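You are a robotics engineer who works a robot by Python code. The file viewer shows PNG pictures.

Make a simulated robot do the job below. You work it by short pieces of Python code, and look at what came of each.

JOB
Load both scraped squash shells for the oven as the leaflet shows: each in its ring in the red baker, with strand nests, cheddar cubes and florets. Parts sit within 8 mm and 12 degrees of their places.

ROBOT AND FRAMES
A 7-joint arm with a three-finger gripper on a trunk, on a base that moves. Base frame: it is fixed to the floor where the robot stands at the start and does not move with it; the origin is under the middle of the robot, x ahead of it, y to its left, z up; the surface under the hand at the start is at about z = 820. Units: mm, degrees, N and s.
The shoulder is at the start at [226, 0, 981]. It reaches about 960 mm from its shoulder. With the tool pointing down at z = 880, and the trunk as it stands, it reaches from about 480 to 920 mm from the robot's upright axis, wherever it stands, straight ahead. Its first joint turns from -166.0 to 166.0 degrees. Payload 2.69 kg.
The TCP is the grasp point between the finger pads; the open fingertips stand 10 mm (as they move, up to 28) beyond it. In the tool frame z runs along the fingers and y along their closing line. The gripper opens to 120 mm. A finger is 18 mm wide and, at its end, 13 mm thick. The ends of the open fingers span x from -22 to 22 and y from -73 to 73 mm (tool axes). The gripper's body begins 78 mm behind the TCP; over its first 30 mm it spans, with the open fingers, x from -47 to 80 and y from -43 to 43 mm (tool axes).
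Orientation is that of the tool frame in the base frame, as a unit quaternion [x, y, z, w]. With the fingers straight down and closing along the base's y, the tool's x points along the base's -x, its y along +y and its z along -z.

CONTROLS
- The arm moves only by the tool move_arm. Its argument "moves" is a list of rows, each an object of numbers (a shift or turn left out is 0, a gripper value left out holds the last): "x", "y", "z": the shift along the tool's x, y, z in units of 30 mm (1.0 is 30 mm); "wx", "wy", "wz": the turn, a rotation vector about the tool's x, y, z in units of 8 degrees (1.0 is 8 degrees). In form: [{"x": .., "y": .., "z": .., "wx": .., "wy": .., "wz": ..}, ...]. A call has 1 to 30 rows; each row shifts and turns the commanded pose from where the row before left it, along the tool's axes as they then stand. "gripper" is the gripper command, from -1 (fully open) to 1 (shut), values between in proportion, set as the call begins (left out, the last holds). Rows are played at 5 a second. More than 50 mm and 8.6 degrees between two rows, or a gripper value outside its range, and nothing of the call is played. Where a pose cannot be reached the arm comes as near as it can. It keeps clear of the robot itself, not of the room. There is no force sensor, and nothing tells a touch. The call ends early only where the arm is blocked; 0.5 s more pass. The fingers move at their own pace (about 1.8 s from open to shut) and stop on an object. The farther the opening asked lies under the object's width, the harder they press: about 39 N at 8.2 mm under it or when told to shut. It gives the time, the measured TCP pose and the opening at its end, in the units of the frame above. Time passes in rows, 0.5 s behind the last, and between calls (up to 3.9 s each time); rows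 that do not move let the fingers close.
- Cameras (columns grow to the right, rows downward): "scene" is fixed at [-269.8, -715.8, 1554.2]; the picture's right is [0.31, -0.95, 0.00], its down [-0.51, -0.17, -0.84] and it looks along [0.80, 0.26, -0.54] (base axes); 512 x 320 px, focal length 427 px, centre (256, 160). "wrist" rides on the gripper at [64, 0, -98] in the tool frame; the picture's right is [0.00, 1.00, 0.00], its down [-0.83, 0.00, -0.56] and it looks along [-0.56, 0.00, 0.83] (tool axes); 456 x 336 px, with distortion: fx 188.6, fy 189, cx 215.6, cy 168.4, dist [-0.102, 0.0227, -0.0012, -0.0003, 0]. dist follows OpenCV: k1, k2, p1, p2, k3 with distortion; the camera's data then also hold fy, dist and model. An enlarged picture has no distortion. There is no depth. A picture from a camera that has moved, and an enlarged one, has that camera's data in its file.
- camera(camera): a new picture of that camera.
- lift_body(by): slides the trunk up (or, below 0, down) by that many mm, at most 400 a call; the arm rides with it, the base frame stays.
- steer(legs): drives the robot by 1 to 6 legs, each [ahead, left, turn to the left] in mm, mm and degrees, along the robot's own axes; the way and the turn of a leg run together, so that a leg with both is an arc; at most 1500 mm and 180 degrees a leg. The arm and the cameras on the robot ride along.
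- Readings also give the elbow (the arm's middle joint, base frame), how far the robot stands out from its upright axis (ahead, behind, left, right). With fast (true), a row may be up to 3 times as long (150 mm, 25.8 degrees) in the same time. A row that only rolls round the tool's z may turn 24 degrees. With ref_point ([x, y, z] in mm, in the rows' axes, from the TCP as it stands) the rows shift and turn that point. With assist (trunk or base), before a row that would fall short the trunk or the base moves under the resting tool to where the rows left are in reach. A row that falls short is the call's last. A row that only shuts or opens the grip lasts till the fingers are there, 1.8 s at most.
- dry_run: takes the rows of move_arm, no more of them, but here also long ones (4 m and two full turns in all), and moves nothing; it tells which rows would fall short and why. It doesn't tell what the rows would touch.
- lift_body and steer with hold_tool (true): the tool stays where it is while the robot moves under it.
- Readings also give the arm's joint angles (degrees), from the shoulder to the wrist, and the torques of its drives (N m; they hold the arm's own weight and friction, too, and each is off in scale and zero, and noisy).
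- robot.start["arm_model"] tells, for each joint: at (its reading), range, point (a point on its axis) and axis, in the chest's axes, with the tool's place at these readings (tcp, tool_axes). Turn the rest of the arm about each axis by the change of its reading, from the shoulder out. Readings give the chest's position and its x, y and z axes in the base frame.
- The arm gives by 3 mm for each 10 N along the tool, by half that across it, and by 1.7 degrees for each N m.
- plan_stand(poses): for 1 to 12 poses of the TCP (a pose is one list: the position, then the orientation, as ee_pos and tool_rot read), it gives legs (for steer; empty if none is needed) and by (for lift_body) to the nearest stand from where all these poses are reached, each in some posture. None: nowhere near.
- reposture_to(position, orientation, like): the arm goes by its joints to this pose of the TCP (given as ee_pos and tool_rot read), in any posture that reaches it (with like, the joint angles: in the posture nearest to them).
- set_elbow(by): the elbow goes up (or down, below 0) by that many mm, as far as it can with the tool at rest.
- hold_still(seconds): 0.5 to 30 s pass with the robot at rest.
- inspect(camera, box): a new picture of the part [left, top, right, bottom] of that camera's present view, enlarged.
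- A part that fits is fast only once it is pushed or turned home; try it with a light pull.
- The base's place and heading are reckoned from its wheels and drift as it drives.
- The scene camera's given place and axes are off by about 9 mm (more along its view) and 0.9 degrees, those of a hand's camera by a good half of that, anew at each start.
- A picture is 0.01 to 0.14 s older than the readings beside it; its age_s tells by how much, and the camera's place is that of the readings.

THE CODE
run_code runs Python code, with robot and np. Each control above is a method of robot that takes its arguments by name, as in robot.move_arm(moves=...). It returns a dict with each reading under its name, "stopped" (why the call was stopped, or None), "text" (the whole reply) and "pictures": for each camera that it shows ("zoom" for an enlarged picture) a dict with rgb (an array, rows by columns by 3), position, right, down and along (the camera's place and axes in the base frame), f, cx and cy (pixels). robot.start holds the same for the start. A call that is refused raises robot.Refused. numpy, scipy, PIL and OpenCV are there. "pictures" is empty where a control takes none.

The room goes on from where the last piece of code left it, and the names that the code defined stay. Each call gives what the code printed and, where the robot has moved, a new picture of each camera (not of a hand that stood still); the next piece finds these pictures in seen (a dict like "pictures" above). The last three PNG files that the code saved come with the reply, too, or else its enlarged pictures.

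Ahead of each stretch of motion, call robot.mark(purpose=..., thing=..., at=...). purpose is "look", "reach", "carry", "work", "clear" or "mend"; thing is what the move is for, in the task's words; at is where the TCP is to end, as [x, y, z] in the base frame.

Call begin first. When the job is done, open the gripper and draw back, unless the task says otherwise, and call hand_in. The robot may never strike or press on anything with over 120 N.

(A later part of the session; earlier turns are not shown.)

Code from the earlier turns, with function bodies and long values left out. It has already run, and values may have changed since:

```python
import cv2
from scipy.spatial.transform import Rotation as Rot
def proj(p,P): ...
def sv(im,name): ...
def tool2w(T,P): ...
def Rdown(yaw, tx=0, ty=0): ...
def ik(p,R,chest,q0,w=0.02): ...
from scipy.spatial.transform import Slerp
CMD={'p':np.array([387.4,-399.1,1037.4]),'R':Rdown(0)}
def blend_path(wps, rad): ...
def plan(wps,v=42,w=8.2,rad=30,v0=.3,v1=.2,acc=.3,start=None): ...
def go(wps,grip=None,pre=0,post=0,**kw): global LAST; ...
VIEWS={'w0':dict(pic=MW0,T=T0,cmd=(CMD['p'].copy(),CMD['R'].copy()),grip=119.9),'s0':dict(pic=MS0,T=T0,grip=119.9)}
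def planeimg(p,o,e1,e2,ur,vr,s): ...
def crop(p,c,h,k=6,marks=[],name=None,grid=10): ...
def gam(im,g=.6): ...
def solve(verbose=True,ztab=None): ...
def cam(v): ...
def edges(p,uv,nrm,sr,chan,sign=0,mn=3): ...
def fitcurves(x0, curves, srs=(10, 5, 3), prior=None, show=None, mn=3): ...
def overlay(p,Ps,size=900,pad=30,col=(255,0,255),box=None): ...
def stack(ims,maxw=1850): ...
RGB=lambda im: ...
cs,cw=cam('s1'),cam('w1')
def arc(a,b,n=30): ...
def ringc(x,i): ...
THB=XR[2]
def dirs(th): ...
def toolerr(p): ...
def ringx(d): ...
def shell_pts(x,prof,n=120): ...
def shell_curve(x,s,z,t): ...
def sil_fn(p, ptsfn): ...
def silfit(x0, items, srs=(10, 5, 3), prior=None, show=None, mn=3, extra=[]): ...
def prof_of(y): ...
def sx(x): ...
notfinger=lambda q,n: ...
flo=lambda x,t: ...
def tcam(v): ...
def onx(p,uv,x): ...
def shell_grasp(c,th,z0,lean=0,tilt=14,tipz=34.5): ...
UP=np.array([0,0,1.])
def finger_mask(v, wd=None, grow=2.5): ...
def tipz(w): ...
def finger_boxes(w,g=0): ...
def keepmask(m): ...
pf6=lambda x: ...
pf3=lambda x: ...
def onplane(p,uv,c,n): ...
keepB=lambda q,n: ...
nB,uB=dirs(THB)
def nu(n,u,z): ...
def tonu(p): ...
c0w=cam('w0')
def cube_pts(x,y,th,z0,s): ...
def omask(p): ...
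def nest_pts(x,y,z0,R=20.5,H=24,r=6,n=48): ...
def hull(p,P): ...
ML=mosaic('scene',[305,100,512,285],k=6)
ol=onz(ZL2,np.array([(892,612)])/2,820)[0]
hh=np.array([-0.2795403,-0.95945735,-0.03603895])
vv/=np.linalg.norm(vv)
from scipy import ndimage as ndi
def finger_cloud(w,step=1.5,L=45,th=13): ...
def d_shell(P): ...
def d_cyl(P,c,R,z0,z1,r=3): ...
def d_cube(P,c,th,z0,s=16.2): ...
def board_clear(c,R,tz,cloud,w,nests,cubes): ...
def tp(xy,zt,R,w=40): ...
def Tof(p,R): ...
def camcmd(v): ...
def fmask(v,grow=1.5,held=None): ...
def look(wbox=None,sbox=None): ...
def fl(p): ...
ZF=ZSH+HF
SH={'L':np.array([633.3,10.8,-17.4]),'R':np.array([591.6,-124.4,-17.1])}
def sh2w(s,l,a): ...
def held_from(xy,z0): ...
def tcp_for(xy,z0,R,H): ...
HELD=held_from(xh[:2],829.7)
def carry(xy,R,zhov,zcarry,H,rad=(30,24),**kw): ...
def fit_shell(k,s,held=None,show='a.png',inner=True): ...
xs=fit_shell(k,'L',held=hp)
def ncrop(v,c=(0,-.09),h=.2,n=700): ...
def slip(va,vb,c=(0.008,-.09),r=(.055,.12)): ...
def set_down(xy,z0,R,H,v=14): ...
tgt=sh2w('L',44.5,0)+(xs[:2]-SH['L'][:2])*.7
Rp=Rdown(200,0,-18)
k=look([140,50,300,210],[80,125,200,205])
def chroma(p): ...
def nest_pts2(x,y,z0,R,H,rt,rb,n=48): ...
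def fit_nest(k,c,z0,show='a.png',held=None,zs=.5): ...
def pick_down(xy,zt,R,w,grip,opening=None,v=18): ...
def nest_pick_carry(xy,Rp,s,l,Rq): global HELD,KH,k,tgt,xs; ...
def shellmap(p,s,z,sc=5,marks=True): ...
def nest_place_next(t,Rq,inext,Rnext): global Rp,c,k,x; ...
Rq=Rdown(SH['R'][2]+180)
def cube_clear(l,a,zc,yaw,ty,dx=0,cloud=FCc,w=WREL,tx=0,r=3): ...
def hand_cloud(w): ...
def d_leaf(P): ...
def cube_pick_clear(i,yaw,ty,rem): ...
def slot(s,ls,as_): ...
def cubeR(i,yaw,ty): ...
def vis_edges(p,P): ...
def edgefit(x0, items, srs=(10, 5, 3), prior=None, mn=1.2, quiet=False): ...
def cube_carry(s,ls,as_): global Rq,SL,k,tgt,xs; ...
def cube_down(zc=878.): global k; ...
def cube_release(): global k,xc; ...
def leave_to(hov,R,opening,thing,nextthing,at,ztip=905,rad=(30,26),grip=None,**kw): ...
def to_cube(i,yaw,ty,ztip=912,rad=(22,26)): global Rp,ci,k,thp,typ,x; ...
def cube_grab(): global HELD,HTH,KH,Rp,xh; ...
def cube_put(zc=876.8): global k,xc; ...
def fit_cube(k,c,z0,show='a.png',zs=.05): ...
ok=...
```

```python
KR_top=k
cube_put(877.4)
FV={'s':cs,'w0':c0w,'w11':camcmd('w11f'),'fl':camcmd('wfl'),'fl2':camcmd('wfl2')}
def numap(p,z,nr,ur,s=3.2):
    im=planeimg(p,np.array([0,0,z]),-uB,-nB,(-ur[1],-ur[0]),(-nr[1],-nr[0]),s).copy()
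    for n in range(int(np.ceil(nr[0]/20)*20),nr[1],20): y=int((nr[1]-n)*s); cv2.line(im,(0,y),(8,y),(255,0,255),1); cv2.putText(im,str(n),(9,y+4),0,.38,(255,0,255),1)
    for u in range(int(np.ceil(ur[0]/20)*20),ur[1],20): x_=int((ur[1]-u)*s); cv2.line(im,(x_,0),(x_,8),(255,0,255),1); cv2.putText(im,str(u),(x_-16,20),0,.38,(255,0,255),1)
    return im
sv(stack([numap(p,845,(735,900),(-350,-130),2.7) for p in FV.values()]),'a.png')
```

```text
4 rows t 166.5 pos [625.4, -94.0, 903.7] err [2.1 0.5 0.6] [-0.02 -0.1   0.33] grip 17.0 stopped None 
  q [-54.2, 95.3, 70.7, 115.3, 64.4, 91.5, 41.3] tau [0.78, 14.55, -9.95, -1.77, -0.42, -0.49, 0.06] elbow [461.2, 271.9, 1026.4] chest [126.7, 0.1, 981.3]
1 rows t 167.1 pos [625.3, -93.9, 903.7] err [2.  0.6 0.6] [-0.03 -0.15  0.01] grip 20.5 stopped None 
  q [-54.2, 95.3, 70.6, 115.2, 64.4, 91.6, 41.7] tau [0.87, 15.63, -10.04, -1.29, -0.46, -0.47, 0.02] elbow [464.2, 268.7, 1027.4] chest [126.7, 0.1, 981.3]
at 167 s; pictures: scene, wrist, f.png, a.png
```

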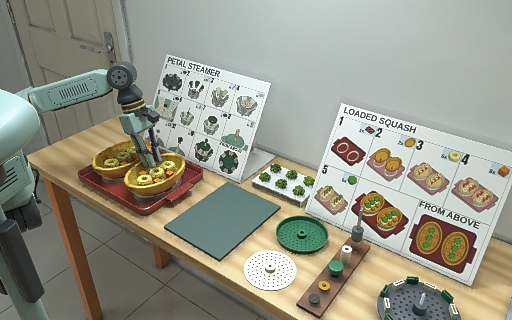

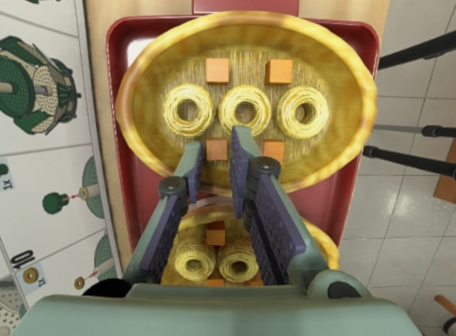

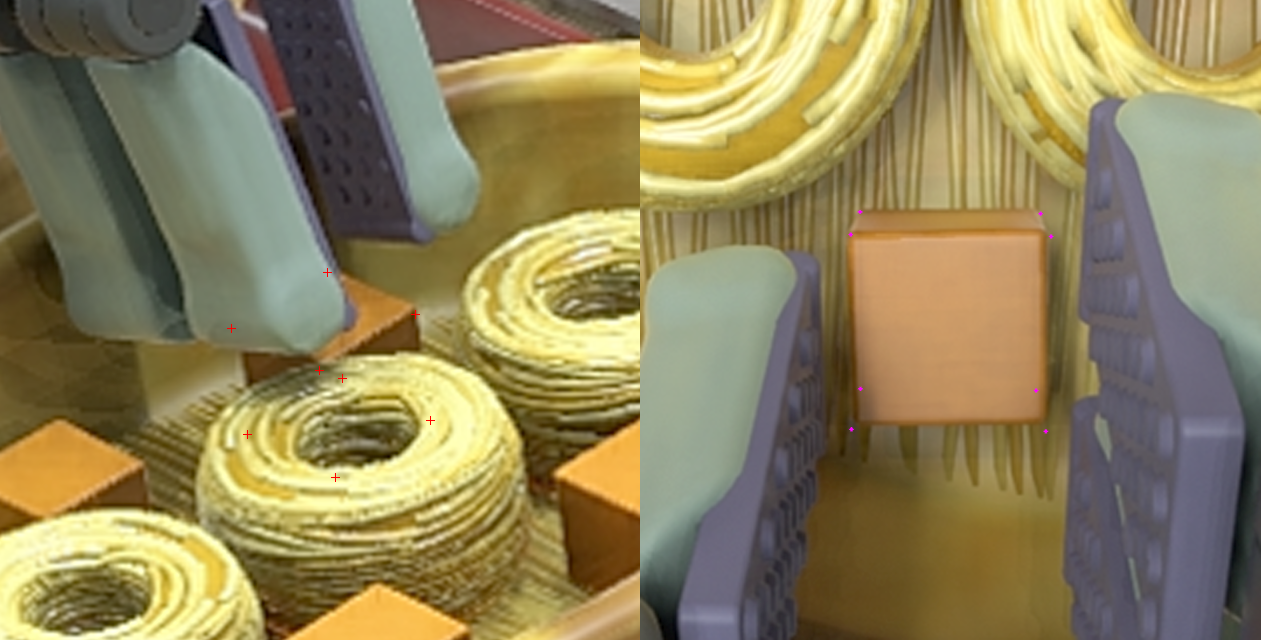

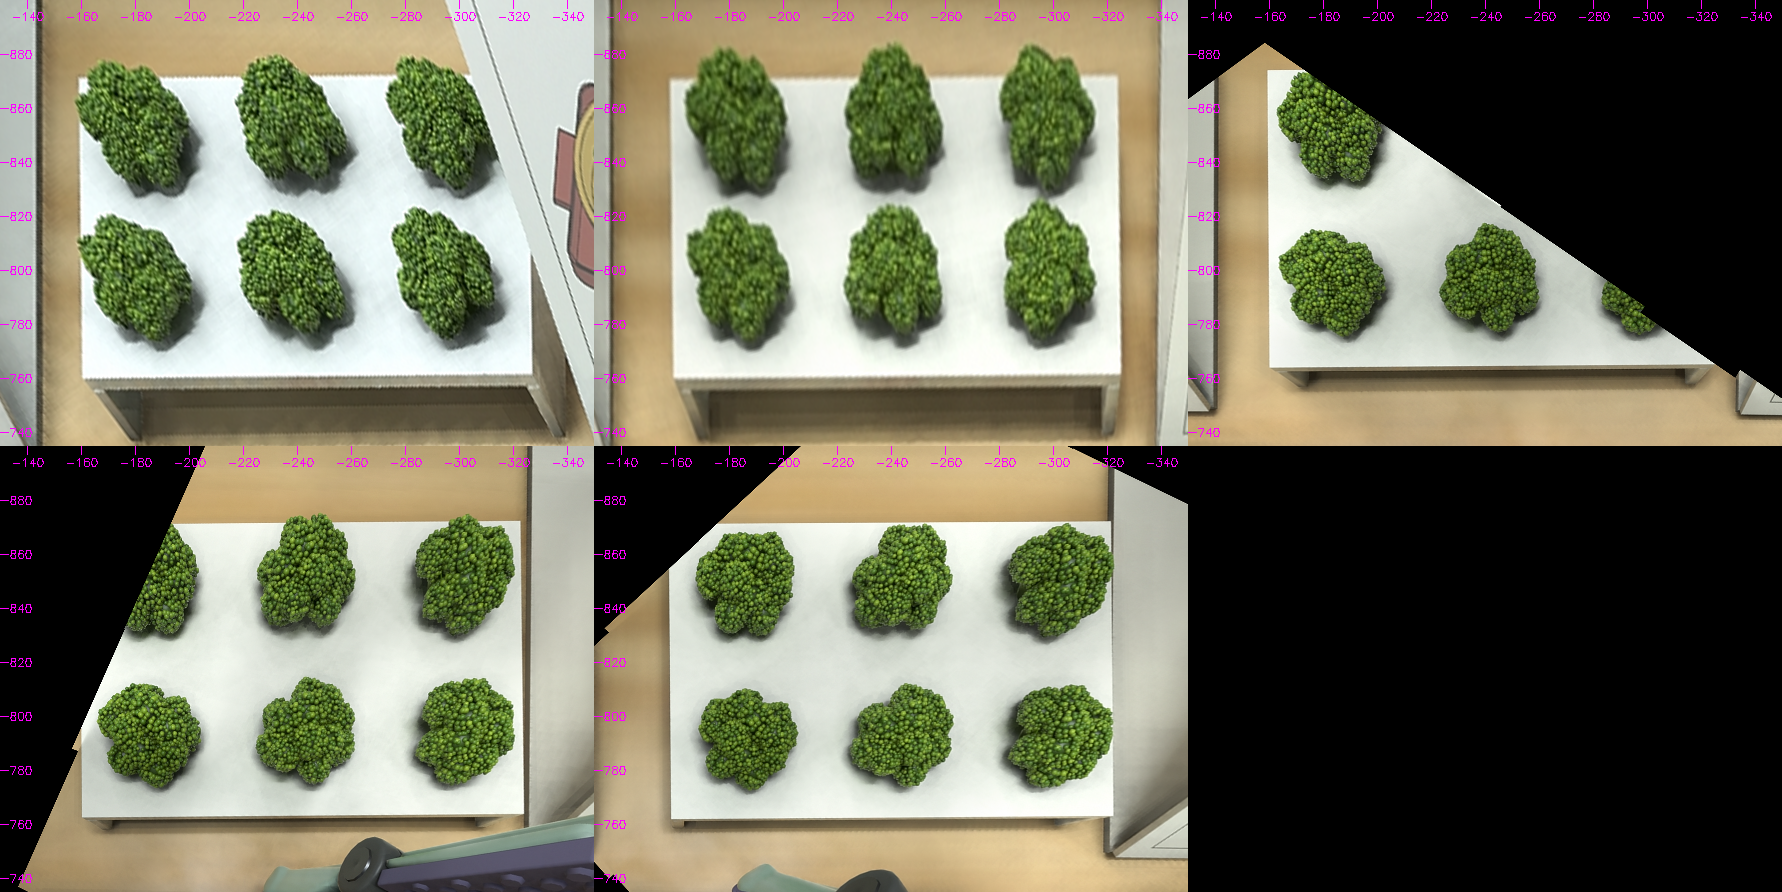

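```python
def rack_pts(x,h=0):
    n,u=dirs(x[2]); c=np.array([x[0],x[1],x[3]])
    return np.array([c+n*a*x[4]/2+u*b*x[5]/2 for a,b in ((-1,-1),(-1,1),(1,1),(1,-1))])
def rackfit(x0,views):
    # each wrist view has its own small shift
    cur=[]
    for vi,(nm,sides) in enumerate(views):
        for sd in sides:
            def fn(x,t,sd=sd,vi=vi):
                P=rack_pts(x); sh=np.r_[x[6+3*(vi-1):9+3*(vi-1)]] if vi else 0
                return P[sd]*(1-t[:,None])+P[(sd+1)%4]*t[:,None]+sh
            cur.append((FV[nm],fn,np.linspace(.04,.96,30),RGB,0))
    return fitcurves(np.r_[x0,np.zeros(3*(len(views)-1))],cur,srs=(10,5,3),prior=lambda x:x[6:]*3,mn=6)
c=nu(818,-242,0)
XK=rackfit([c[0],c[1],THB,844,110,165],[('s',(0,1,2)),('w0',(0,1,2,3)),('fl',(0,2,3)),('fl2',(0,1,2,3)),('w11',(0,1))])
print(tonu(XK[:3]))
nK,uK=dirs(XK[2]); ZK=XK[3]
FLO=np.array([np.array([XK[0],XK[1],0])+nK*a*27.5+uK*b*55 for a in (-1,1) for b in (1,0,-1)])[:,:2]; print(FLO.round(1))
def gmask(p):
    im=cv2.GaussianBlur(p['rgb'].astype('float32'),(0,0),1); return ((im[...,1]-im[...,2])/(im.sum(2)+20)>.13)&(im[...,1]>im[...,0]*1.05)
GM={k_:ndi.binary_fill_holes(ndi.binary_closing(gmask(p),iterations=2)) for k_,p in FV.items()}
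shift={'s':np.zeros(3),'w0':XK[6:9],'fl':XK[9:12],'fl2':XK[12:15],'w11':XK[15:18]}
g=np.arange(-24,24.1,.75); zs=np.arange(0,32,1.)
ims=[]
for i,f in enumerate(FLO):
    X,Y,Z=np.meshgrid(g+f[0],g+f[1],zs+ZK,indexing='ij'); P=np.stack([X,Y,Z],-1); occ=np.ones(X.shape,bool)
    for k_,p in FV.items():
        uv=proj(p,P+shift[k_]).astype(int); H_,W_=GM[k_].shape; ins=(uv[...,0]>=0)&(uv[...,0]<W_)&(uv[...,1]>=0)&(uv[...,1]<H_)
        xx_,yy_=np.clip(uv[...,0],0,W_-1),np.clip(uv[...,1],0,H_-1); val=GM[k_][yy_,xx_]|(p['rgb'][yy_,xx_].sum(-1)==0)
        if k_=='s' and i==5: continue
        occ&=val|~ins
    A=occ.sum((0,1))*.75**2; j=A.argmax(); top=occ.any(2)
    print(i,'centre off',np.round([X[...,0][top].mean()-f[0],Y[...,0][top].mean()-f[1]],1),'R(z)',np.sqrt(A/np.pi).round(0)[::2].astype(int).tolist(),'Rtop',np.sqrt(top.sum()*.5625/np.pi).round(1))
print(tonu(FLO).round(1),ZK)
sv(stack([gam(crop(ML,proj(ML,ol+hh*a-vv*b),h_,5,grid=0),.9) for a,b,h_ in ((-324,-124,60),(-232,-64,90))]),'a.png')
```

```text
fit [ 7.1250e+02 -4.7131e+02 -1.6640e+01  8.4241e+02  1.1158e+02  1.6726e+02
 -3.0000e-02  1.0000e-02  6.0000e-02  6.0000e-02 -1.5900e+00 -1.3600e+00
 -5.8000e-01 -1.8000e-01 -1.0100e+00  1.9000e-01 -8.3000e-01  4.0000e-02] n [30, 30, 28, 30, 30, 30, 30, 30, 24, 30, 30, 26, 27, 30, 30, 30] med [0.09, 0.16, 0.44, 0.11, 0.08, 0.51, 0.12, 0.07, 0.22, 0.54, 0.13, 0.05, 0.43, 0.22, 0.09, 0.09]
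[ 819.53961435 -241.12953588]
[[ 701.9 -410.7]
 [ 686.2 -463.4]
 [ 670.4 -516.1]
 [ 754.6 -426.5]
 [ 738.9 -479.2]
 [ 723.1 -531.9]]
0 centre off [0.1 1.2] R(z) [15, 15, 16, 16, 16, 16, 16, 15, 14, 13, 12, 11, 10, 9, 8, 6] Rtop 18.1
1 centre off [-0.8  0.3] R(z) [14, 15, 16, 16, 16, 16, 16, 15, 14, 13, 11, 10, 8, 7, 5, 3] Rtop 17.6
2 centre off [-0.2 -1.5] R(z) [13, 15, 16, 16, 16, 16, 16, 15, 14, 12, 11, 9, 7, 5, 3, 1] Rtop 17.7
3 centre off [1. 1.] R(z) [15, 16, 16, 17, 17, 17, 16, 16, 15, 14, 13, 12, 11, 10, 9, 7] Rtop 20.0
4 centre off [-0.4  0.1] R(z) [14, 15, 16, 17, 17, 17, 16, 16, 15, 14, 12, 11, 10, 8, 6, 4] Rtop 18.9
5 centre off [-0. -1.] R(z) [15, 16, 17, 17, 17, 17, 17, 16, 16, 15, 14, 12, 11, 10, 9, 8] Rtop 20.8
[[ 791.6 -186.3]
 [ 792.  -241.3]
 [ 792.5 -296.3]
 [ 846.6 -185.9]
 [ 847.  -240.9]
 [ 847.5 -295.9]] 842.4146140843924
at 167 s; pictures: a.png
```

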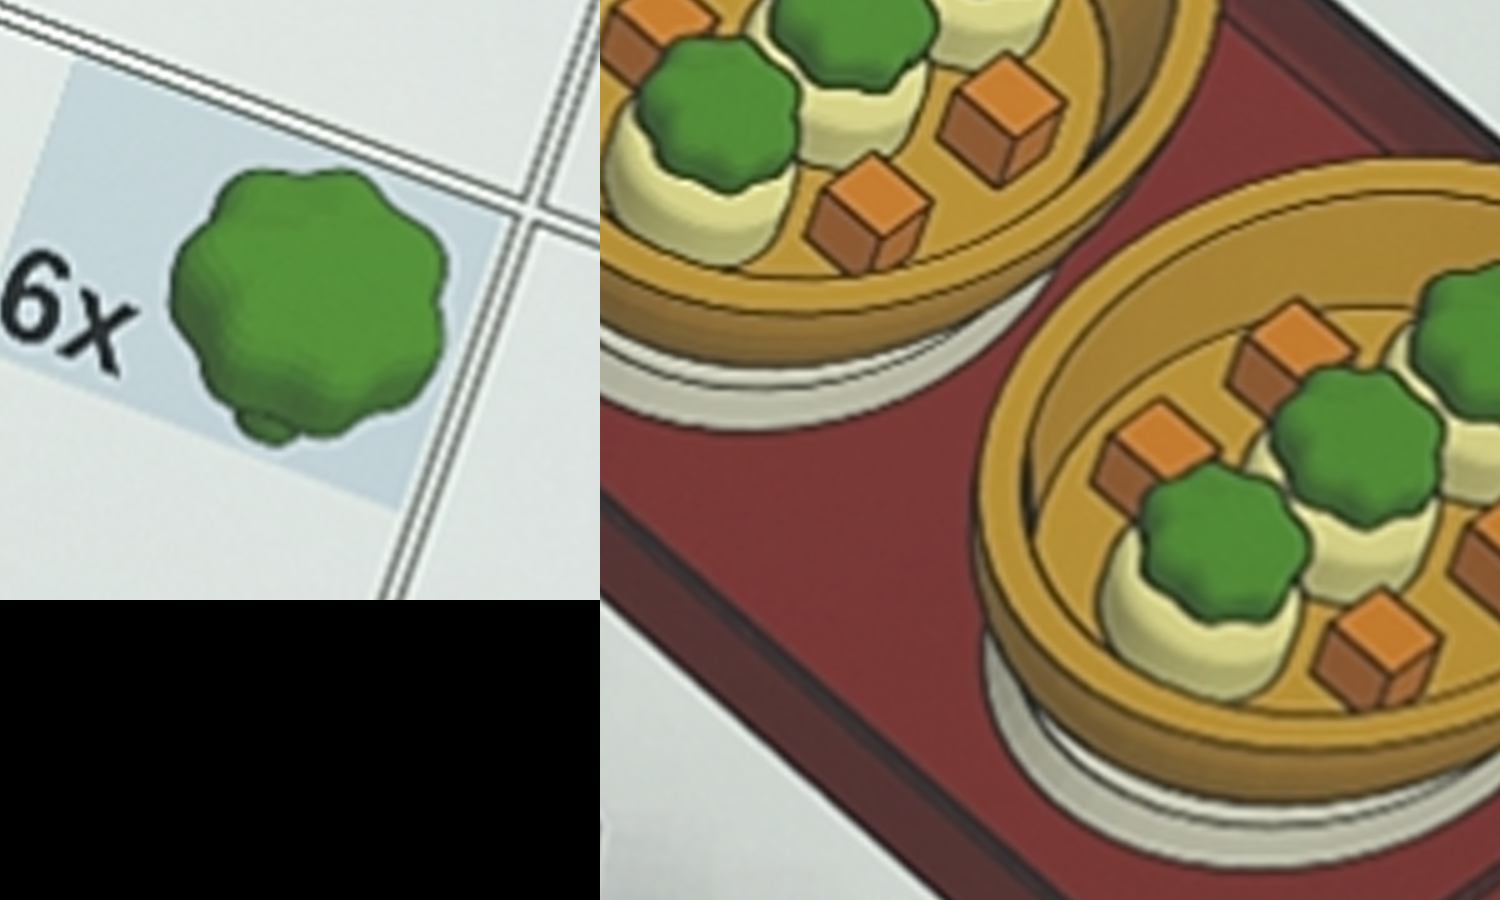

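```python
FLO=np.array([np.array([XK[0],XK[1],0])+nK*a*27.9+uK*b*55.8 for a in (-1,1) for b in (1,0,-1)])[:,:2]
def hand_cloud(w):
    P=[finger_cloud(w,step=4.5,L=45)]
    def box(x,y,z,s=6):
        X,Y,Z=np.meshgrid(*[np.linspace(a,b,int(abs(b-a)/s)+2) for a,b in (x,y,z)],indexing='ij'); return np.c_[X.ravel(),Y.ravel(),Z.ravel()]
    def cyl(r,z0,z1):
        t,z=np.meshgrid(np.linspace(0,2*np.pi,40),np.linspace(z0,z1,20)); return np.c_[r*np.cos(t.ravel()),r*np.sin(t.ravel()),z.ravel()]
    P+=[box((-24,24),(0,w/2+23),(-12,-34)),box((-11,11),(-w/2-23,0),(-12,-34)),box((-23,23),(-40,40),(-34,-78)),box((-32,32),(-43,43),(-78,-145)),box((-48,-30),(-20,20),(-85,-135)),box((30,82),(-17,17),(-78,-150)),cyl(38,-145,-175),cyl(50,-175,-200),cyl(62,-200,-290)]
    return np.vstack(P)
HC=hand_cloud(42)
V=VIEWS['s'+KR_top]; T=Tof(*V['cmd']); sk=cam('s'+KR_top)
# check of the body model and of the leaflet edge
e1=nu(751+np.linspace(0,148,40)[:,None],-342.5,825+np.linspace(0,261,40)[:,None])
sv(stack([overlay(cam('s2'),[tool2w(VIEWS['s2']['Tt'],np.array([(x,y,z) for x in (-32,32) for y in (-43,43) for z in (-78,-145)]+[(82,y,z) for y in (-17,17) for z in (-78,-115)]+[(-48,y,z) for y in (-20,20) for z in (-85,-135)]))],size=600,pad=60),overlay(cs,[e1],size=700,pad=60),overlay(c0w,[e1],size=600,pad=60),overlay(FV['fl2'],[e1[:20]],size=600,pad=60)]),'a.png')
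q=np.array(LAST['joint angles']); ch=np.array(LAST['chest position'])
FF42=finger_cloud(42,step=2.25,L=30)
def d_crown(P,f): return d_cyl(P,f,18.5,ZK-1,ZK+20,8)
def flo_eval(i,yaw,tx,ty,rem,zt=None):
    R=Rdown(yaw,tx,ty); P=FF42@R.T-R[:,2]*tipz(42); zt=zt or ZK+1.8-P[:,2].min(); P=P+[*FLO[i],zt]; p=tp(FLO[i],zt,R,42)
    dn=min([d_crown(P,FLO[j]).min() for j in rem if j!=i]+[30])
    q0=np.array([20,105,90,50,78,98,130-(yaw+17)]); q0[6]=(q0[6]+180)%360-180
    qa,ea=ik(p,R,ch,q0); qb,eb=ik(p+UP*30,R,ch,qa)
    return dict(tip=round(zt-ZK,1),nb=round(dn,1),leaf=[round(d_leaf(HC@R.T+p+UP*h)) for h in (0,25,50)],q4=(int(qa[3]),int(qb[3])),q7=int(qa[6]),e=round(max(ea,eb),1))
rem=list(range(6))
for i in (0,1,3,4,2,5):
    for yaw,tx,ty in ((-17,0,0),(-17,0,-7),(-30,0,-7),(-17,4,-7),(-17,-4,-7),(-30,0,-10),(-40,0,-10)): print(i,yaw,tx,ty,flo_eval(i,yaw,tx,ty,rem))
    rem.remove(i)
```

```text
0 -17 0 0 {'tip': np.float64(1.8), 'nb': np.float64(3.3), 'leaf': [17, 17, 17], 'q4': (66, 64), 'q7': 122, 'e': np.float64(0.0)}
0 -17 0 -7 {'tip': np.float64(4.5), 'nb': np.float64(3.3), 'leaf': [17, 17, 18], 'q4': (75, 73), 'q7': 117, 'e': np.float64(0.0)}
0 -30 0 -7 {'tip': np.float64(4.5), 'nb': np.float64(2.2), 'leaf': [14, 18, 21], 'q4': (76, 74), 'q7': 130, 'e': np.float64(0.0)}
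0 -17 4 -7 {'tip': np.float64(6.8), 'nb': np.float64(3.4), 'leaf': [13, 13, 15], 'q4': (77, 75), 'q7': 117, 'e': np.float64(0.0)}
0 -17 -4 -7 {'tip': np.float64(5.3), 'nb': np.float64(2.8), 'leaf': [20, 20, 22], 'q4': (73, 71), 'q7': 117, 'e': np.float64(0.0)}
0 -30 0 -10 {'tip': np.float64(5.6), 'nb': np.float64(2.2), 'leaf': [14, 18, 21], 'q4': (80, 78), 'q7': 128, 'e': np.float64(0.0)}
0 -40 0 -10 {'tip': np.float64(5.6), 'nb': np.float64(3.2), 'leaf': [10, 16, 22], 'q4': (80, 78), 'q7': 139, 'e': np.float64(0.0)}
1 -17 0 0 {'tip': np.float64(1.8), 'nb': np.float64(3.3), 'leaf': [58, 58, 59], 'q4': (57, 55), 'q7': 122, 'e': np.float64(0.0)}
1 -17 0 -7 {'tip': np.float64(4.5), 'nb': np.float64(3.3), 'leaf': [58, 58, 60], 'q4': (67, 65), 'q7': 117, 'e': np.float64(0.0)}
1 -30 0 -7 {'tip': np.float64(4.5), 'nb': np.float64(2.2), 'leaf': [57, 59, 63], 'q4': (68, 66), 'q7': 130, 'e': np.float64(0.0)}
1 -17 4 -7 {'tip': np.float64(6.8), 'nb': np.float64(3.4), 'leaf': [61, 61, 64], 'q4': (70, 68), 'q7': 116, 'e': np.float64(0.0)}
1 -17 -4 -7 {'tip': np.float64(5.3), 'nb': np.float64(2.8), 'leaf': [53, 55, 57], 'q4': (64, 62), 'q7': 117, 'e': np.float64(0.0)}
1 -30 0 -10 {'tip': np.float64(5.6), 'nb': np.float64(2.2), 'leaf': [58, 60, 64], 'q4': (72, 70), 'q7': 127, 'e': np.float64(0.0)}
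1 -40 0 -10 {'tip': np.float64(5.6), 'nb': np.float64(3.2), 'leaf': [60, 63, 67], 'q4': (73, 71), 'q7': 138, 'e': np.float64(0.0)}
3 -17 0 0 {'tip': np.float64(1.8), 'nb': np.float64(3.3), 'leaf': [14, 17, 17], 'q4': (45, 42), 'q7': 135, 'e': np.float64(0.0)}
3 -17 0 -7 {'tip': np.float64(4.5), 'nb': np.float64(3.3), 'leaf': [17, 17, 17], 'q4': (58, 56), 'q7': 128, 'e': np.float64(0.0)}
3 -30 0 -7 {'tip': np.float64(4.5), 'nb': np.float64(2.2), 'leaf': [11, 11, 11], 'q4': (59, 57), 'q7': 141, 'e': np.float64(0.0)}
3 -17 4 -7 {'tip': np.float64(6.8), 'nb': np.float64(3.4), 'leaf': [6, 8, 9], 'q4': (61, 58), 'q7': 128, 'e': np.float64(0.0)}
3 -17 -4 -7 {'tip': np.float64(5.3), 'nb': np.float64(2.8), 'leaf': [19, 19, 19], 'q4': (56, 53), 'q7': 128, 'e': np.float64(0.0)}
3 -30 0 -10 {'tip': np.float64(5.6), 'nb': np.float64(2.2), 'leaf': [10, 10, 10], 'q4': (64, 62), 'q7': 138, 'e': np.float64(0.0)}
3 -40 0 -10 {'tip': np.float64(5.6), 'nb': np.float64(3.2), 'leaf': [4, 7, 7], 'q4': (64, 62), 'q7': 148, 'e': np.float64(0.0)}
4 -17 0 0 {'tip': np.float64(1.8), 'nb': np.float64(3.3), 'leaf': [49, 54, 58], 'q4': (30, 23), 'q7': 138, 'e': np.float64(0.0)}
4 -17 0 -7 {'tip': np.float64(4.5), 'nb': np.float64(3.3), 'leaf': [58, 58, 58], 'q4': (48, 45), 'q7': 128, 'e': np.float64(0.0)}
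4 -30 0 -7 {'tip': np.float64(4.5), 'nb': np.float64(2.2), 'leaf': [56, 56, 56], 'q4': (49, 46), 'q7': 141, 'e': np.float64(0.0)}
4 -17 4 -7 {'tip': np.float64(6.8), 'nb': np.float64(3.4), 'leaf': [60, 61, 61], 'q4': (52, 49), 'q7': 128, 'e': np.float64(0.0)}
4 -17 -4 -7 {'tip': np.float64(5.3), 'nb': np.float64(2.8), 'leaf': [47, 49, 50], 'q4': (44, 40), 'q7': 130, 'e': np.float64(0.0)}
4 -30 0 -10 {'tip': np.float64(5.6), 'nb': np.float64(2.2), 'leaf': [57, 57, 57], 'q4': (55, 53), 'q7': 138, 'e': np.float64(0.0)}
4 -40 0 -10 {'tip': np.float64(5.6), 'nb': np.float64(3.2), 'leaf': [57, 57, 59], 'q4': (56, 53), 'q7': 148, 'e': np.float64(0.0)}
2 -17 0 0 {'tip': np.float64(1.8), 'nb': np.float64(21.1), 'leaf': [2, 2, 10], 'q4': (44, 41), 'q7': 125, 'e': np.float64(0.0)}
2 -17 0 -7 {'tip': np.float64(4.5), 'nb': np.float64(21.2), 'leaf': [2, 4, 12], 'q4': (57, 54), 'q7': 118, 'e': np.float64(0.0)}
2 -30 0 -7 {'tip': np.float64(4.5), 'nb': np.float64(15.0), 'leaf': [2, 11, 11], 'q4': (58, 55), 'q7': 130, 'e': np.float64(0.0)}
2 -17 4 -7 {'tip': np.float64(6.8), 'nb': np.float64(21.2), 'leaf': [5, 8, 12], 'q4': (60, 58), 'q7': 117, 'e': np.float64(0.0)}
2 -17 -4 -7 {'tip': np.float64(5.3), 'nb': np.float64(21.2), 'leaf': [0, 2, 11], 'q4': (52, 49), 'q7': 119, 'e': np.float64(0.0)}
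2 -30 0 -10 {'tip': np.float64(5.6), 'nb': np.float64(15.1), 'leaf': [3, 11, 11], 'q4': (63, 60), 'q7': 128, 'e': np.float64(0.0)}
2 -40 0 -10 {'tip': np.float64(5.6), 'nb': np.float64(11.1), 'leaf': [10, 11, 13], 'q4': (63, 61), 'q7': 138, 'e': np.float64(0.0)}
5 -17 0 0 {'tip': np.float64(1.8), 'nb': 30, 'leaf': [2, 2, 2], 'q4': (11, 11), 'q7': 144, 'e': np.float64(17.1)}
5 -17 0 -7 {'tip': np.float64(4.5), 'nb': 30, 'leaf': [2, 2, 2], 'q4': (31, 25), 'q7': 133, 'e': np.float64(0.0)}
5 -30 0 -7 {'tip': np.float64(4.5), 'nb': 30, 'leaf': [0, 0, 0], 'q4': (33, 28), 'q7': 145, 'e': np.float64(0.0)}
5 -17 4 -7 {'tip': np.float64(6.8), 'nb': 30, 'leaf': [5, 5, 5], 'q4': (38, 33), 'q7': 130, 'e': np.float64(0.0)}
5 -17 -4 -7 {'tip': np.float64(5.3), 'nb': 30, 'leaf': [0, 0, 0], 'q4': (19, 11), 'q7': 138, 'e': np.float64(3.4)}
5 -30 0 -10 {'tip': np.float64(5.6), 'nb': 30, 'leaf': [1, 1, 3], 'q4': (42, 38), 'q7': 140, 'e': np.float64(0.0)}
5 -40 0 -10 {'tip': np.float64(5.6), 'nb': 30, 'leaf': [2, 2, 4], 'q4': (43, 40), 'q7': 150, 'e': np.float64(0.0)}
at 167 s; pictures: a.png
```

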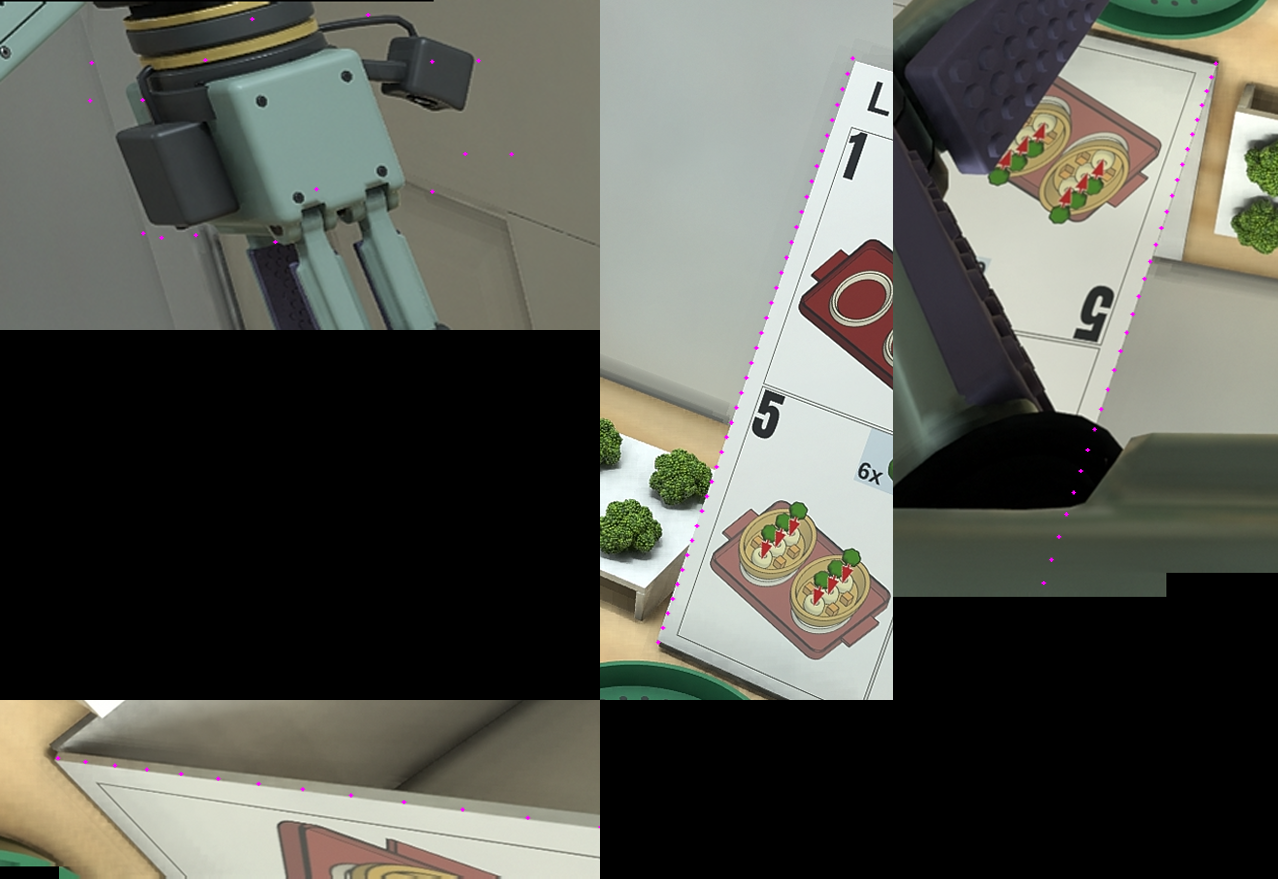

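```python
def hand_cloud(w):
    P=[finger_cloud(w,step=4.5,L=45)]
    def box(x,y,z,s=5):
        X,Y,Z=np.meshgrid(*[np.linspace(a,b,int(abs(b-a)/s)+2) for a,b in (x,y,z)],indexing='ij'); return np.c_[X.ravel(),Y.ravel(),Z.ravel()]
    def cyl(r,z0,z1):
        t,z=np.meshgrid(np.linspace(0,2*np.pi,40),np.linspace(z0,z1,20)); return np.c_[r*np.cos(t.ravel()),r*np.sin(t.ravel()),z.ravel()]
    P+=[box((-24,24),(0,w/2+22),(-13,-33)),box((-11,11),(-w/2-22,0),(-13,-33)),box((-23,23),(-41,41),(-33,-78)),box((-27,27),(-43,43),(-78,-142)),box((-48,-27),(-20,20),(-85,-130)),box((27,82),(-17,17),(-78,-145)),cyl(38,-142,-175),cyl(50,-175,-200),cyl(62,-200,-290)]
    return np.vstack(P)
HC=hand_cloud(42)
rem=list(range(6))
for i,opts in ((0,[(28,0,0),(15,0,0),(40,0,0)]),(1,[(28,0,0)]),(3,[(28,0,0),(15,0,0),(5,0,0)]),(4,[(28,0,0),(5,0,0),(5,0,-3)]),(2,[(-40,0,-8),(-35,3,-6),(-17,6,-5),(20,0,-5),(40,0,0),(60,0,0),(73,0,6)]),(5,[(-17,6,-5),(-17,7,-4),(-25,5,-7),(-10,7,-5)])):
    for o in opts: print(i,o,{a:(float(b) if np.ndim(b)==0 else b) for a,b in flo_eval(i,*o,rem).items()})
    rem.remove(i)
FF41=finger_cloud(41,step=2.25,L=30)
for l,rel in ((45.3,45),(45.3,32),(-45.3,-18),(-45.3,-10),(-45.3,-25)):
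    P=FF41@Rdown(rel).T+[l,0,26+tipz(41)]; print(l,rel,d_shell(P).min().round(1))
for s in 'LR':
    R=Rdown(SH[s][2]-18); print(ik(tp(sh2w(s,-45,0),882,R),R,ch,np.array([-55,105,75,120,70,100,130.])))
```

```text
0 (28, 0, 0) {'tip': 1.8, 'nb': 12.2, 'leaf': [16, 21, 23], 'q4': (66, 64), 'q7': 77.0, 'e': 0.0}
0 (15, 0, 0) {'tip': 1.8, 'nb': 5.9, 'leaf': [12, 16, 21], 'q4': (66, 64), 'q7': 90.0, 'e': 0.0}
0 (40, 0, 0) {'tip': 1.8, 'nb': 6.6, 'leaf': [22, 24, 28], 'q4': (66, 64), 'q7': 65.0, 'e': 0.0}
1 (28, 0, 0) {'tip': 1.8, 'nb': 12.2, 'leaf': [55, 57, 60], 'q4': (57, 55), 'q7': 77.0, 'e': 0.0}
3 (28, 0, 0) {'tip': 1.8, 'nb': 12.2, 'leaf': [11, 11, 12], 'q4': (45, 42), 'q7': 90.0, 'e': 0.0}
3 (15, 0, 0) {'tip': 1.8, 'nb': 5.9, 'leaf': [10, 10, 11], 'q4': (45, 42), 'q7': 103.0, 'e': 0.0}
3 (5, 0, 0) {'tip': 1.8, 'nb': 2.8, 'leaf': [11, 11, 11], 'q4': (45, 42), 'q7': 113.0, 'e': 0.0}
4 (28, 0, 0) {'tip': 1.8, 'nb': 12.2, 'leaf': [37, 45, 53], 'q4': (30, 23), 'q7': 93.0, 'e': 0.0}
4 (5, 0, 0) {'tip': 1.8, 'nb': 2.8, 'leaf': [49, 52, 53], 'q4': (30, 23), 'q7': 116.0, 'e': 0.0}
4 (5, 0, -3) {'tip': 3.0, 'nb': 2.5, 'leaf': [49, 50, 52], 'q4': (37, 33), 'q7': 112.0, 'e': 0.0}
2 (-40, 0, -8) {'tip': 4.9, 'nb': 11.0, 'leaf': [9, 11, 13], 'q4': (60, 58), 'q7': 140.0, 'e': 0.0}
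2 (-35, 3, -6) {'tip': 5.9, 'nb': 12.7, 'leaf': [7, 11, 12], 'q4': (58, 55), 'q7': 137.0, 'e': 0.0}
2 (-17, 6, -5) {'tip': 7.3, 'nb': 21.1, 'leaf': [7, 10, 12], 'q4': (59, 57), 'q7': 118.0, 'e': 0.0}
2 (20, 0, -5) {'tip': 3.7, 'nb': 17.4, 'leaf': [0, 2, 7], 'q4': (48, 45), 'q7': 85.0, 'e': 0.0}
2 (40, 0, 0) {'tip': 1.8, 'nb': 6.6, 'leaf': [4, 4, 12], 'q4': (44, 41), 'q7': 68.0, 'e': 0.0}
2 (60, 0, 0) {'tip': 1.8, 'nb': 2.2, 'leaf': [10, 13, 14], 'q4': (44, 41), 'q7': 48.0, 'e': 0.0}
2 (73, 0, 6) {'tip': 4.1, 'nb': 3.3, 'leaf': [16, 25, 29], 'q4': (51, 48), 'q7': 33.0, 'e': 0.0}
5 (-17, 6, -5) {'tip': 7.3, 'nb': 30.0, 'leaf': [8, 8, 8], 'q4': (35, 30), 'q7': 132.0, 'e': 0.0}
5 (-17, 7, -4) {'tip': 7.5, 'nb': 30.0, 'leaf': [9, 9, 9], 'q4': (34, 29), 'q7': 133.0, 'e': 0.0}
5 (-25, 5, -7) {'tip': 7.4, 'nb': 30.0, 'leaf': [7, 7, 7], 'q4': (39, 34), 'q7': 139.0, 'e': 0.0}
5 (-10, 7, -5) {'tip': 7.9, 'nb': 30.0, 'leaf': [7, 7, 7], 'q4': (38, 34), 'q7': 124.0, 'e': 0.0}
45.3 45 5.1
45.3 32 5.4
-45.3 -18 3.6
-45.3 -10 2.3
-45.3 -25 5.0
(array([-66.86990542,  98.39533521,  66.95549214, 124.12840376,
        69.62401516, 103.80705741, 153.93288425]), np.float64(0.003203771511298685))
(array([-48.90182222, 104.67077861,  68.18333244, 128.19489487,
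        64.86596778,  97.23592893, 131.3478107 ]), np.float64(0.0008166431052882332))
at 167 s; pictures: none, as the robot has not moved
```

```python
def rslerp(Ra,Rb,t): return Slerp([0,1],Rot.from_matrix([Ra,Rb]))(t).as_matrix()
def checked(wp,rad,minleaf=9,H=None,**kw):
    rows,Pk,Rk=plan(wp,rad=rad,**kw); H=np.array([0,0,28.]) if H is None else H
    O=np.array([p+Q@H for p,Q in zip(Pk,Rk)])
    print('n,u,z:',[(int(a),int(b),int(z)) for (a,b),z in zip(tonu(O),O[:,2])])
    Pd,Rd=blend_path([(CMD['p'],CMD['R'])]+wp,rad); dl=[d_leaf(HC@Q.T+p) for p,Q in zip(Pd[::6],Rd.as_matrix()[::6])]
    print('leaflet clearance',round(min(dl),1)); assert min(dl)>minleaf
    d=robot.dry_run(moves=rows)
    if 'every row is in reach' not in d['text']: print(d['text']); raise Exception('reach')
def to_floret(i,R,ztravel,opening,zhov=None,side=0,minleaf=9,nvia=700):
    global Rp,fi,k,xf
    fi=i; Rp=R; p0=CMD['p'].copy(); R0=CMD['R'].copy()
    hov=tp(FLO[i]+uB[:2]*side,zhov or ZK+40,R,41); a=p0+UP*(ztravel-(p0+R0[:,2]*28)[2])
    n1,u1=tonu(hov); via=nu(nvia,u1-6*(u1>-220),a[2]); b=np.r_[hov[:2],max(hov[2]+16,a[2]-22)]
    wp=[(a,R0),(via,rslerp(R0,R,.85)),(b,R),(hov,R)]; rad=[20,90,22]
    checked(wp,rad,minleaf)
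    if opening is not None:
        robot.mark(purpose='clear',thing='floret',at=fl(a)); go([],grip=opening,post=1)
    robot.mark(purpose='reach',thing='floret',at=fl(tp(FLO[i],ZK+3,R,36)))
    go(wp,rad=rad,grip=41)
    k=look([60,20,400,250],[80,125,200,205])
    xf=fit_rack(k)
def fit_rack(k,show='a.png'):
    p=camcmd('w'+k); m=fmask('w'+k,2); gm=cv2.dilate(gmask(p).astype('uint8'),np.ones((15,15),'uint8')); m=m|gm
    cur=[]
    for sd in range(4):
        def fn(x,t,sd=sd): P=rack_pts(XK); return P[sd]*(1-t[:,None])+P[(sd+1)%4]*t[:,None]+x[:3]
        t=np.linspace(.03,.97,70); uv=proj(p,fn(np.zeros(3),t)); ins=(uv[:,0]>5)&(uv[:,1]>5)&(uv[:,0]<m.shape[1]-5)&(uv[:,1]<m.shape[0]-5)
        ok=ins&keepmask(m)(uv,None)&keepmask((p['rgb'].sum(2)==0).astype('uint8'))(uv,None)
        if ok.sum()>3: cur.append((p,fn,t[ok],RGB,0))
    x=fitcurves([0,0,0],cur,srs=(12,5,3),prior=lambda x:[x[2]*2,x[0]*.3,x[1]*.3],mn=6)
    f=FLO[fi]+x[:2]; o=np.array([*f,ZK+x[2]+9])
    im=planeimg(p,o,-uB,-nB,(-30,30),(-30,30),8).copy()
    gm=ndi.binary_fill_holes(ndi.binary_closing(gmask(dict(rgb=im)),iterations=4)); lab,_=ndi.label(ndi.binary_opening(gm,iterations=3)); g=lab==lab[240,240]
    cy,cx=ndi.center_of_mass(g); print('crown centroid off (n,u)',round((240-cy)/8,1),round((240-cx)/8,1),'R',round(np.sqrt(g.sum()/np.pi)/8,1))
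    cv2.circle(im,(240,240),140,(255,0,255),1,cv2.LINE_AA); cv2.drawMarker(im,(240,240),(255,0,255),cv2.MARKER_CROSS,15,1)
    if show: sv(stack([overlay(p,[c[1](x,c[2]) for c in cur],size=800),im]),show)
    return x
to_floret(0,Rdown(28),914,None)
```

```text
n,u,z: [(623, 84, 888), (625, 78, 910), (633, 45, 913), (644, 7, 913), (654, -29, 913), (664, -66, 913), (674, -104, 912), (687, -140, 912), (707, -173, 910), (742, -189, 905), (773, -186, 900), (789, -185, 890), (791, -185, 882)]
leaflet clearance 21.6
13 rows t 170.2 pos [702.0, -409.6, 910.3] err [ 0.2  0.3 -0.1] [ 0.25 -0.06  0.24] grip 40.4 stopped None 
  q [7.9, 105.4, 86.9, 63.4, 77.6, 99.7, 79.0] tau [0.82, 23.22, -8.96, -1.12, -0.06, -0.04, 0.08] elbow [563.3, -84.4, 1077.0] chest [126.7, 0.1, 981.3]
fit [ 0.16 -2.09 -1.06] n [55, 51, 40, 54] med [0.36, 0.2, 0.13, 0.4]
crown centroid off (n,u) -0.5 0.5 R 16.9
at 170 s; pictures: scene, wrist, a.png
```

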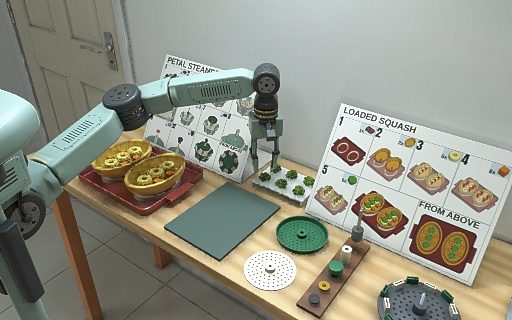

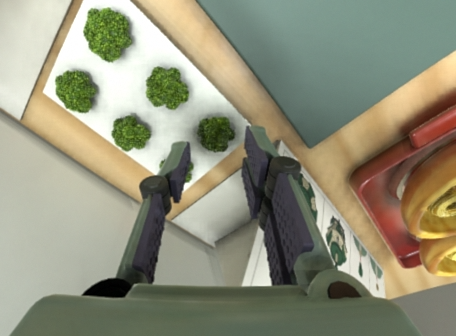

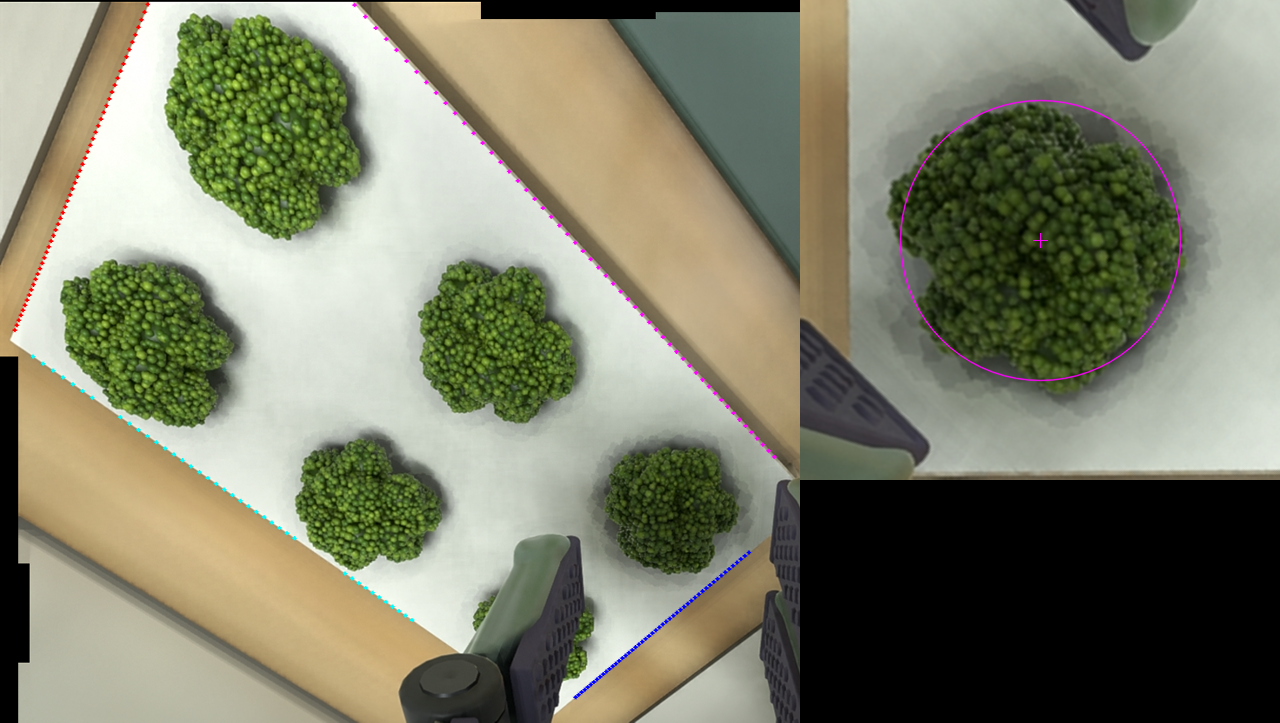

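```python
def floret_grab(tip=3.,opening=45,grip=29):
    global HELD,KH,f0
    f0=FLO[fi]+xf[:2]; zk=ZK+xf[2]
    r=pick_down(f0,zk+tip,Rp,35,grip,opening=opening,v=16)
    HELD=held_from(f0,zk)   # point of the floret that lay in the rack's top plane
    KH=look([150,80,290,210],[245,150,320,210])
    p=camcmd('w'+KH); o=np.array([*f0,zk+9]); t=np.linspace(0,2*np.pi,40)
    sk=cam('s'+KH)
    sv(stack([gam(overlay(p,[o+17.5*np.c_[np.cos(t),np.sin(t),0*t],o[None]],size=700,pad=60),.7),gam(crop(sk,proj(sk,o),70,5,grid=0),.8)]),'e.png')
    return r
r=floret_grab()
```

```text
5 rows t 171.6 pos [702.4, -412.7, 872.8] err [ 0.5 -0.8  0.3] [ 0.14 -0.08  0.24] grip 44.5 stopped None 
  q [7.4, 102.7, 88.5, 65.7, 79.2, 96.7, 78.0] tau [1.67, 22.37, -8.73, -0.85, -0.11, -0.07, 0.02] elbow [567.8, -79.3, 1060.9] chest [126.7, 0.1, 981.3]
1 rows t 172.7 pos [702.3, -412.8, 872.4] err [ 0.4 -0.9 -0.1] [ 0.14 -0.08  0.24] grip 35.7 stopped None 
  q [7.4, 102.6, 88.5, 65.7, 79.2, 96.6, 77.9] tau [1.35, 22.65, -9.27, -1.21, -0.16, 0.07, 0.07] elbow [567.8, -79.3, 1060.9] chest [126.7, 0.1, 981.3]
at 173 s; pictures: scene, wrist, e.png
```

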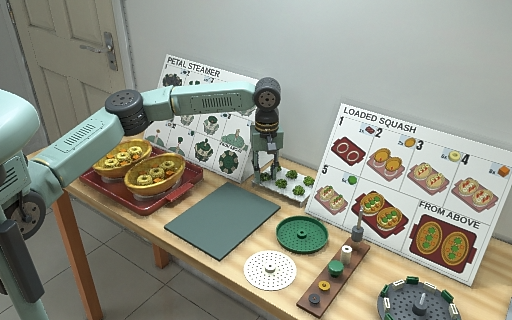

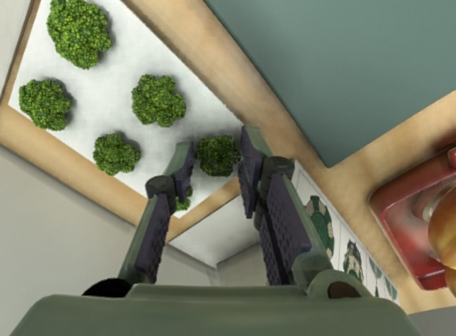

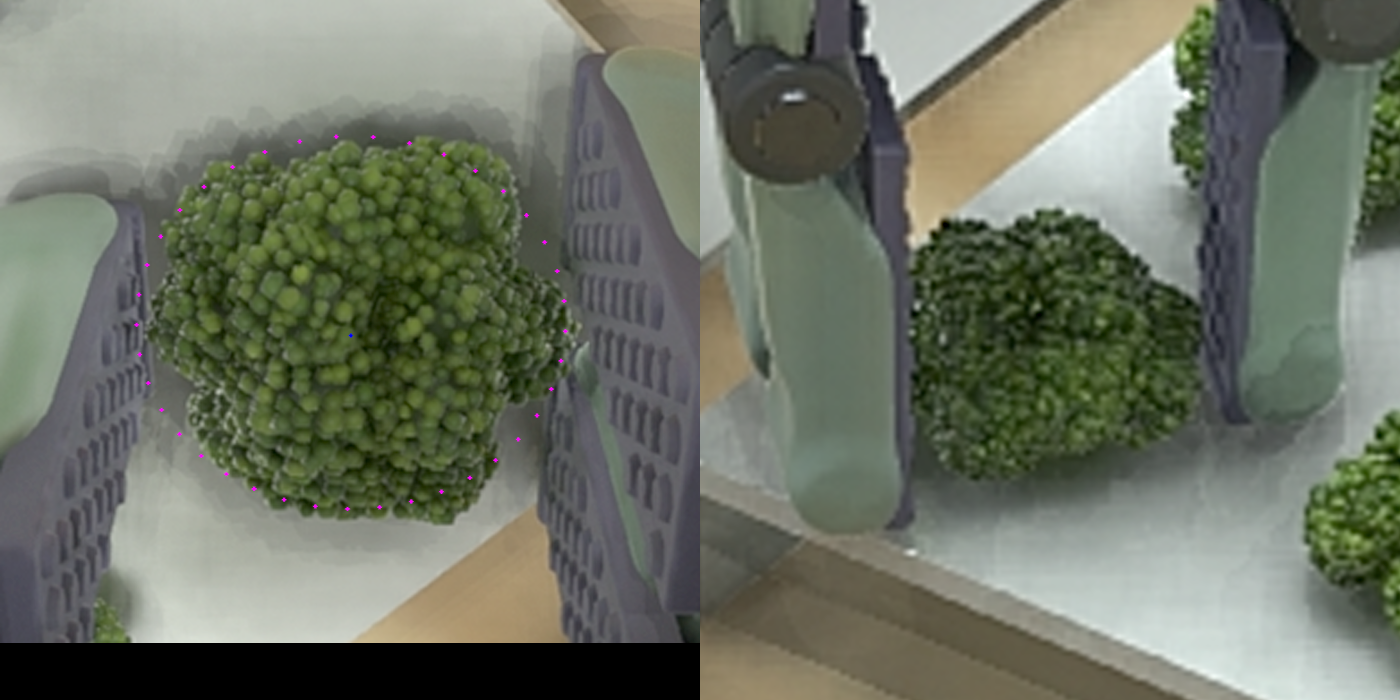

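```python
ZN=ZF+24.3
NEST_AT={('L',1):(44.6,-.4),('L',0):(.2,.4),('L',-1):(-44.2,-.4),('R',1):(44.8,-.3),('R',0):(1.7,.3),('R',-1):(-43.3,0)}
def floret_carry(s,ls,R,zcarry=926,minleaf=9,side=0,nvia=700):
    global Rq,tgt,k,SL
    SL=(s,ls); Rq=R; tgt=sh2w(s,*NEST_AT[SL]); p0=CMD['p'].copy(); R0=CMD['R'].copy(); o0=p0+R0@HELD
    a0=p0+UP*24; a=p0+UP*52+uB*side-nB*4; u0=tonu(a)[1]
    via=nu(nvia,u0+10*(u0<-220),p0[2]+zcarry-o0[2]); b=tcp_for(tgt,zcarry,R,HELD); c=tcp_for(tgt,ZN+27,R,HELD)
    wp=[(a0,R0),(a,R0),(via,rslerp(R0,R,.2)),(b,R),(c,R)]; rad=[5,24,90,17]
    checked(wp,rad,minleaf,H=HELD,v0=.22,acc=.22)
    robot.mark(purpose='carry',thing='floret to its nest in the %s shell'%{'L':'left','R':'right'}[s],at=fl(tcp_for(tgt,ZN,R,HELD)))
    go(wp,rad=rad,v0=.22,acc=.22)
    k=look([70,0,380,260],[85,115,195,195])
    floret_view()
def floret_view():
    global xs
    s=SL[0]; o=CMD['p']+CMD['R']@HELD; pk=camcmd('w'+k); sk=cam('s'+k); t=np.linspace(0,2*np.pi,24)
    ring=lambda c,z,r:np.c_[c[0]+r*np.cos(t),c[1]+r*np.sin(t),np.full(24,z)]
    xs=fit_shell(k,s,held=[ring(o,o[2]+9,22),np.vstack([ring(o,o[2],20),ring(o,o[2]+20,20)])],show=None); print('shell offset',(xs[:2]-SH[s][:2]).round(1))
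    sv(stack([gam(overlay(sk,[ring(o,o[2]-16,4.5),ring(tgt,ZN-1,8),ring(o,o[2]+9,17.5)],size=800,pad=30),.8),shellmap(pk,s,ZF+23,4)]),'a.png')
floret_carry('L',1,Rdown(22))
```

```text
n,u,z: [(791, -187, 849), (791, -187, 867), (783, -187, 891), (752, -187, 906), (718, -177, 918), (698, -144, 924), (688, -106, 925), (683, -67, 925), (677, -28, 925), (672, 9, 926), (667, 48, 926), (661, 87, 926), (656, 126, 926), (651, 160, 926), (648, 184, 925), (646, 195, 914), (646, 195, 906)]
leaflet clearance 17.3
17 rows t 176.5 pos [676.6, -3.8, 939.4] err [ 0.9 -0.9  2.1] [0.23 0.04 0.15] grip 35.7 stopped None 
  q [-55.2, 105.4, 72.3, 105.9, 70.0, 102.3, 102.7] tau [0.6, 15.16, -9.5, -2.28, -0.03, 0.01, 0.0] elbow [450.1, 262.6, 1088.6] chest [125.2, 0.2, 981.4]
fit [633.358, 12.353, 826.017, -16.514] n [65] med [0.7]
shell offset [0.1 1.6]
at 177 s; pictures: scene, wrist, a.png
```

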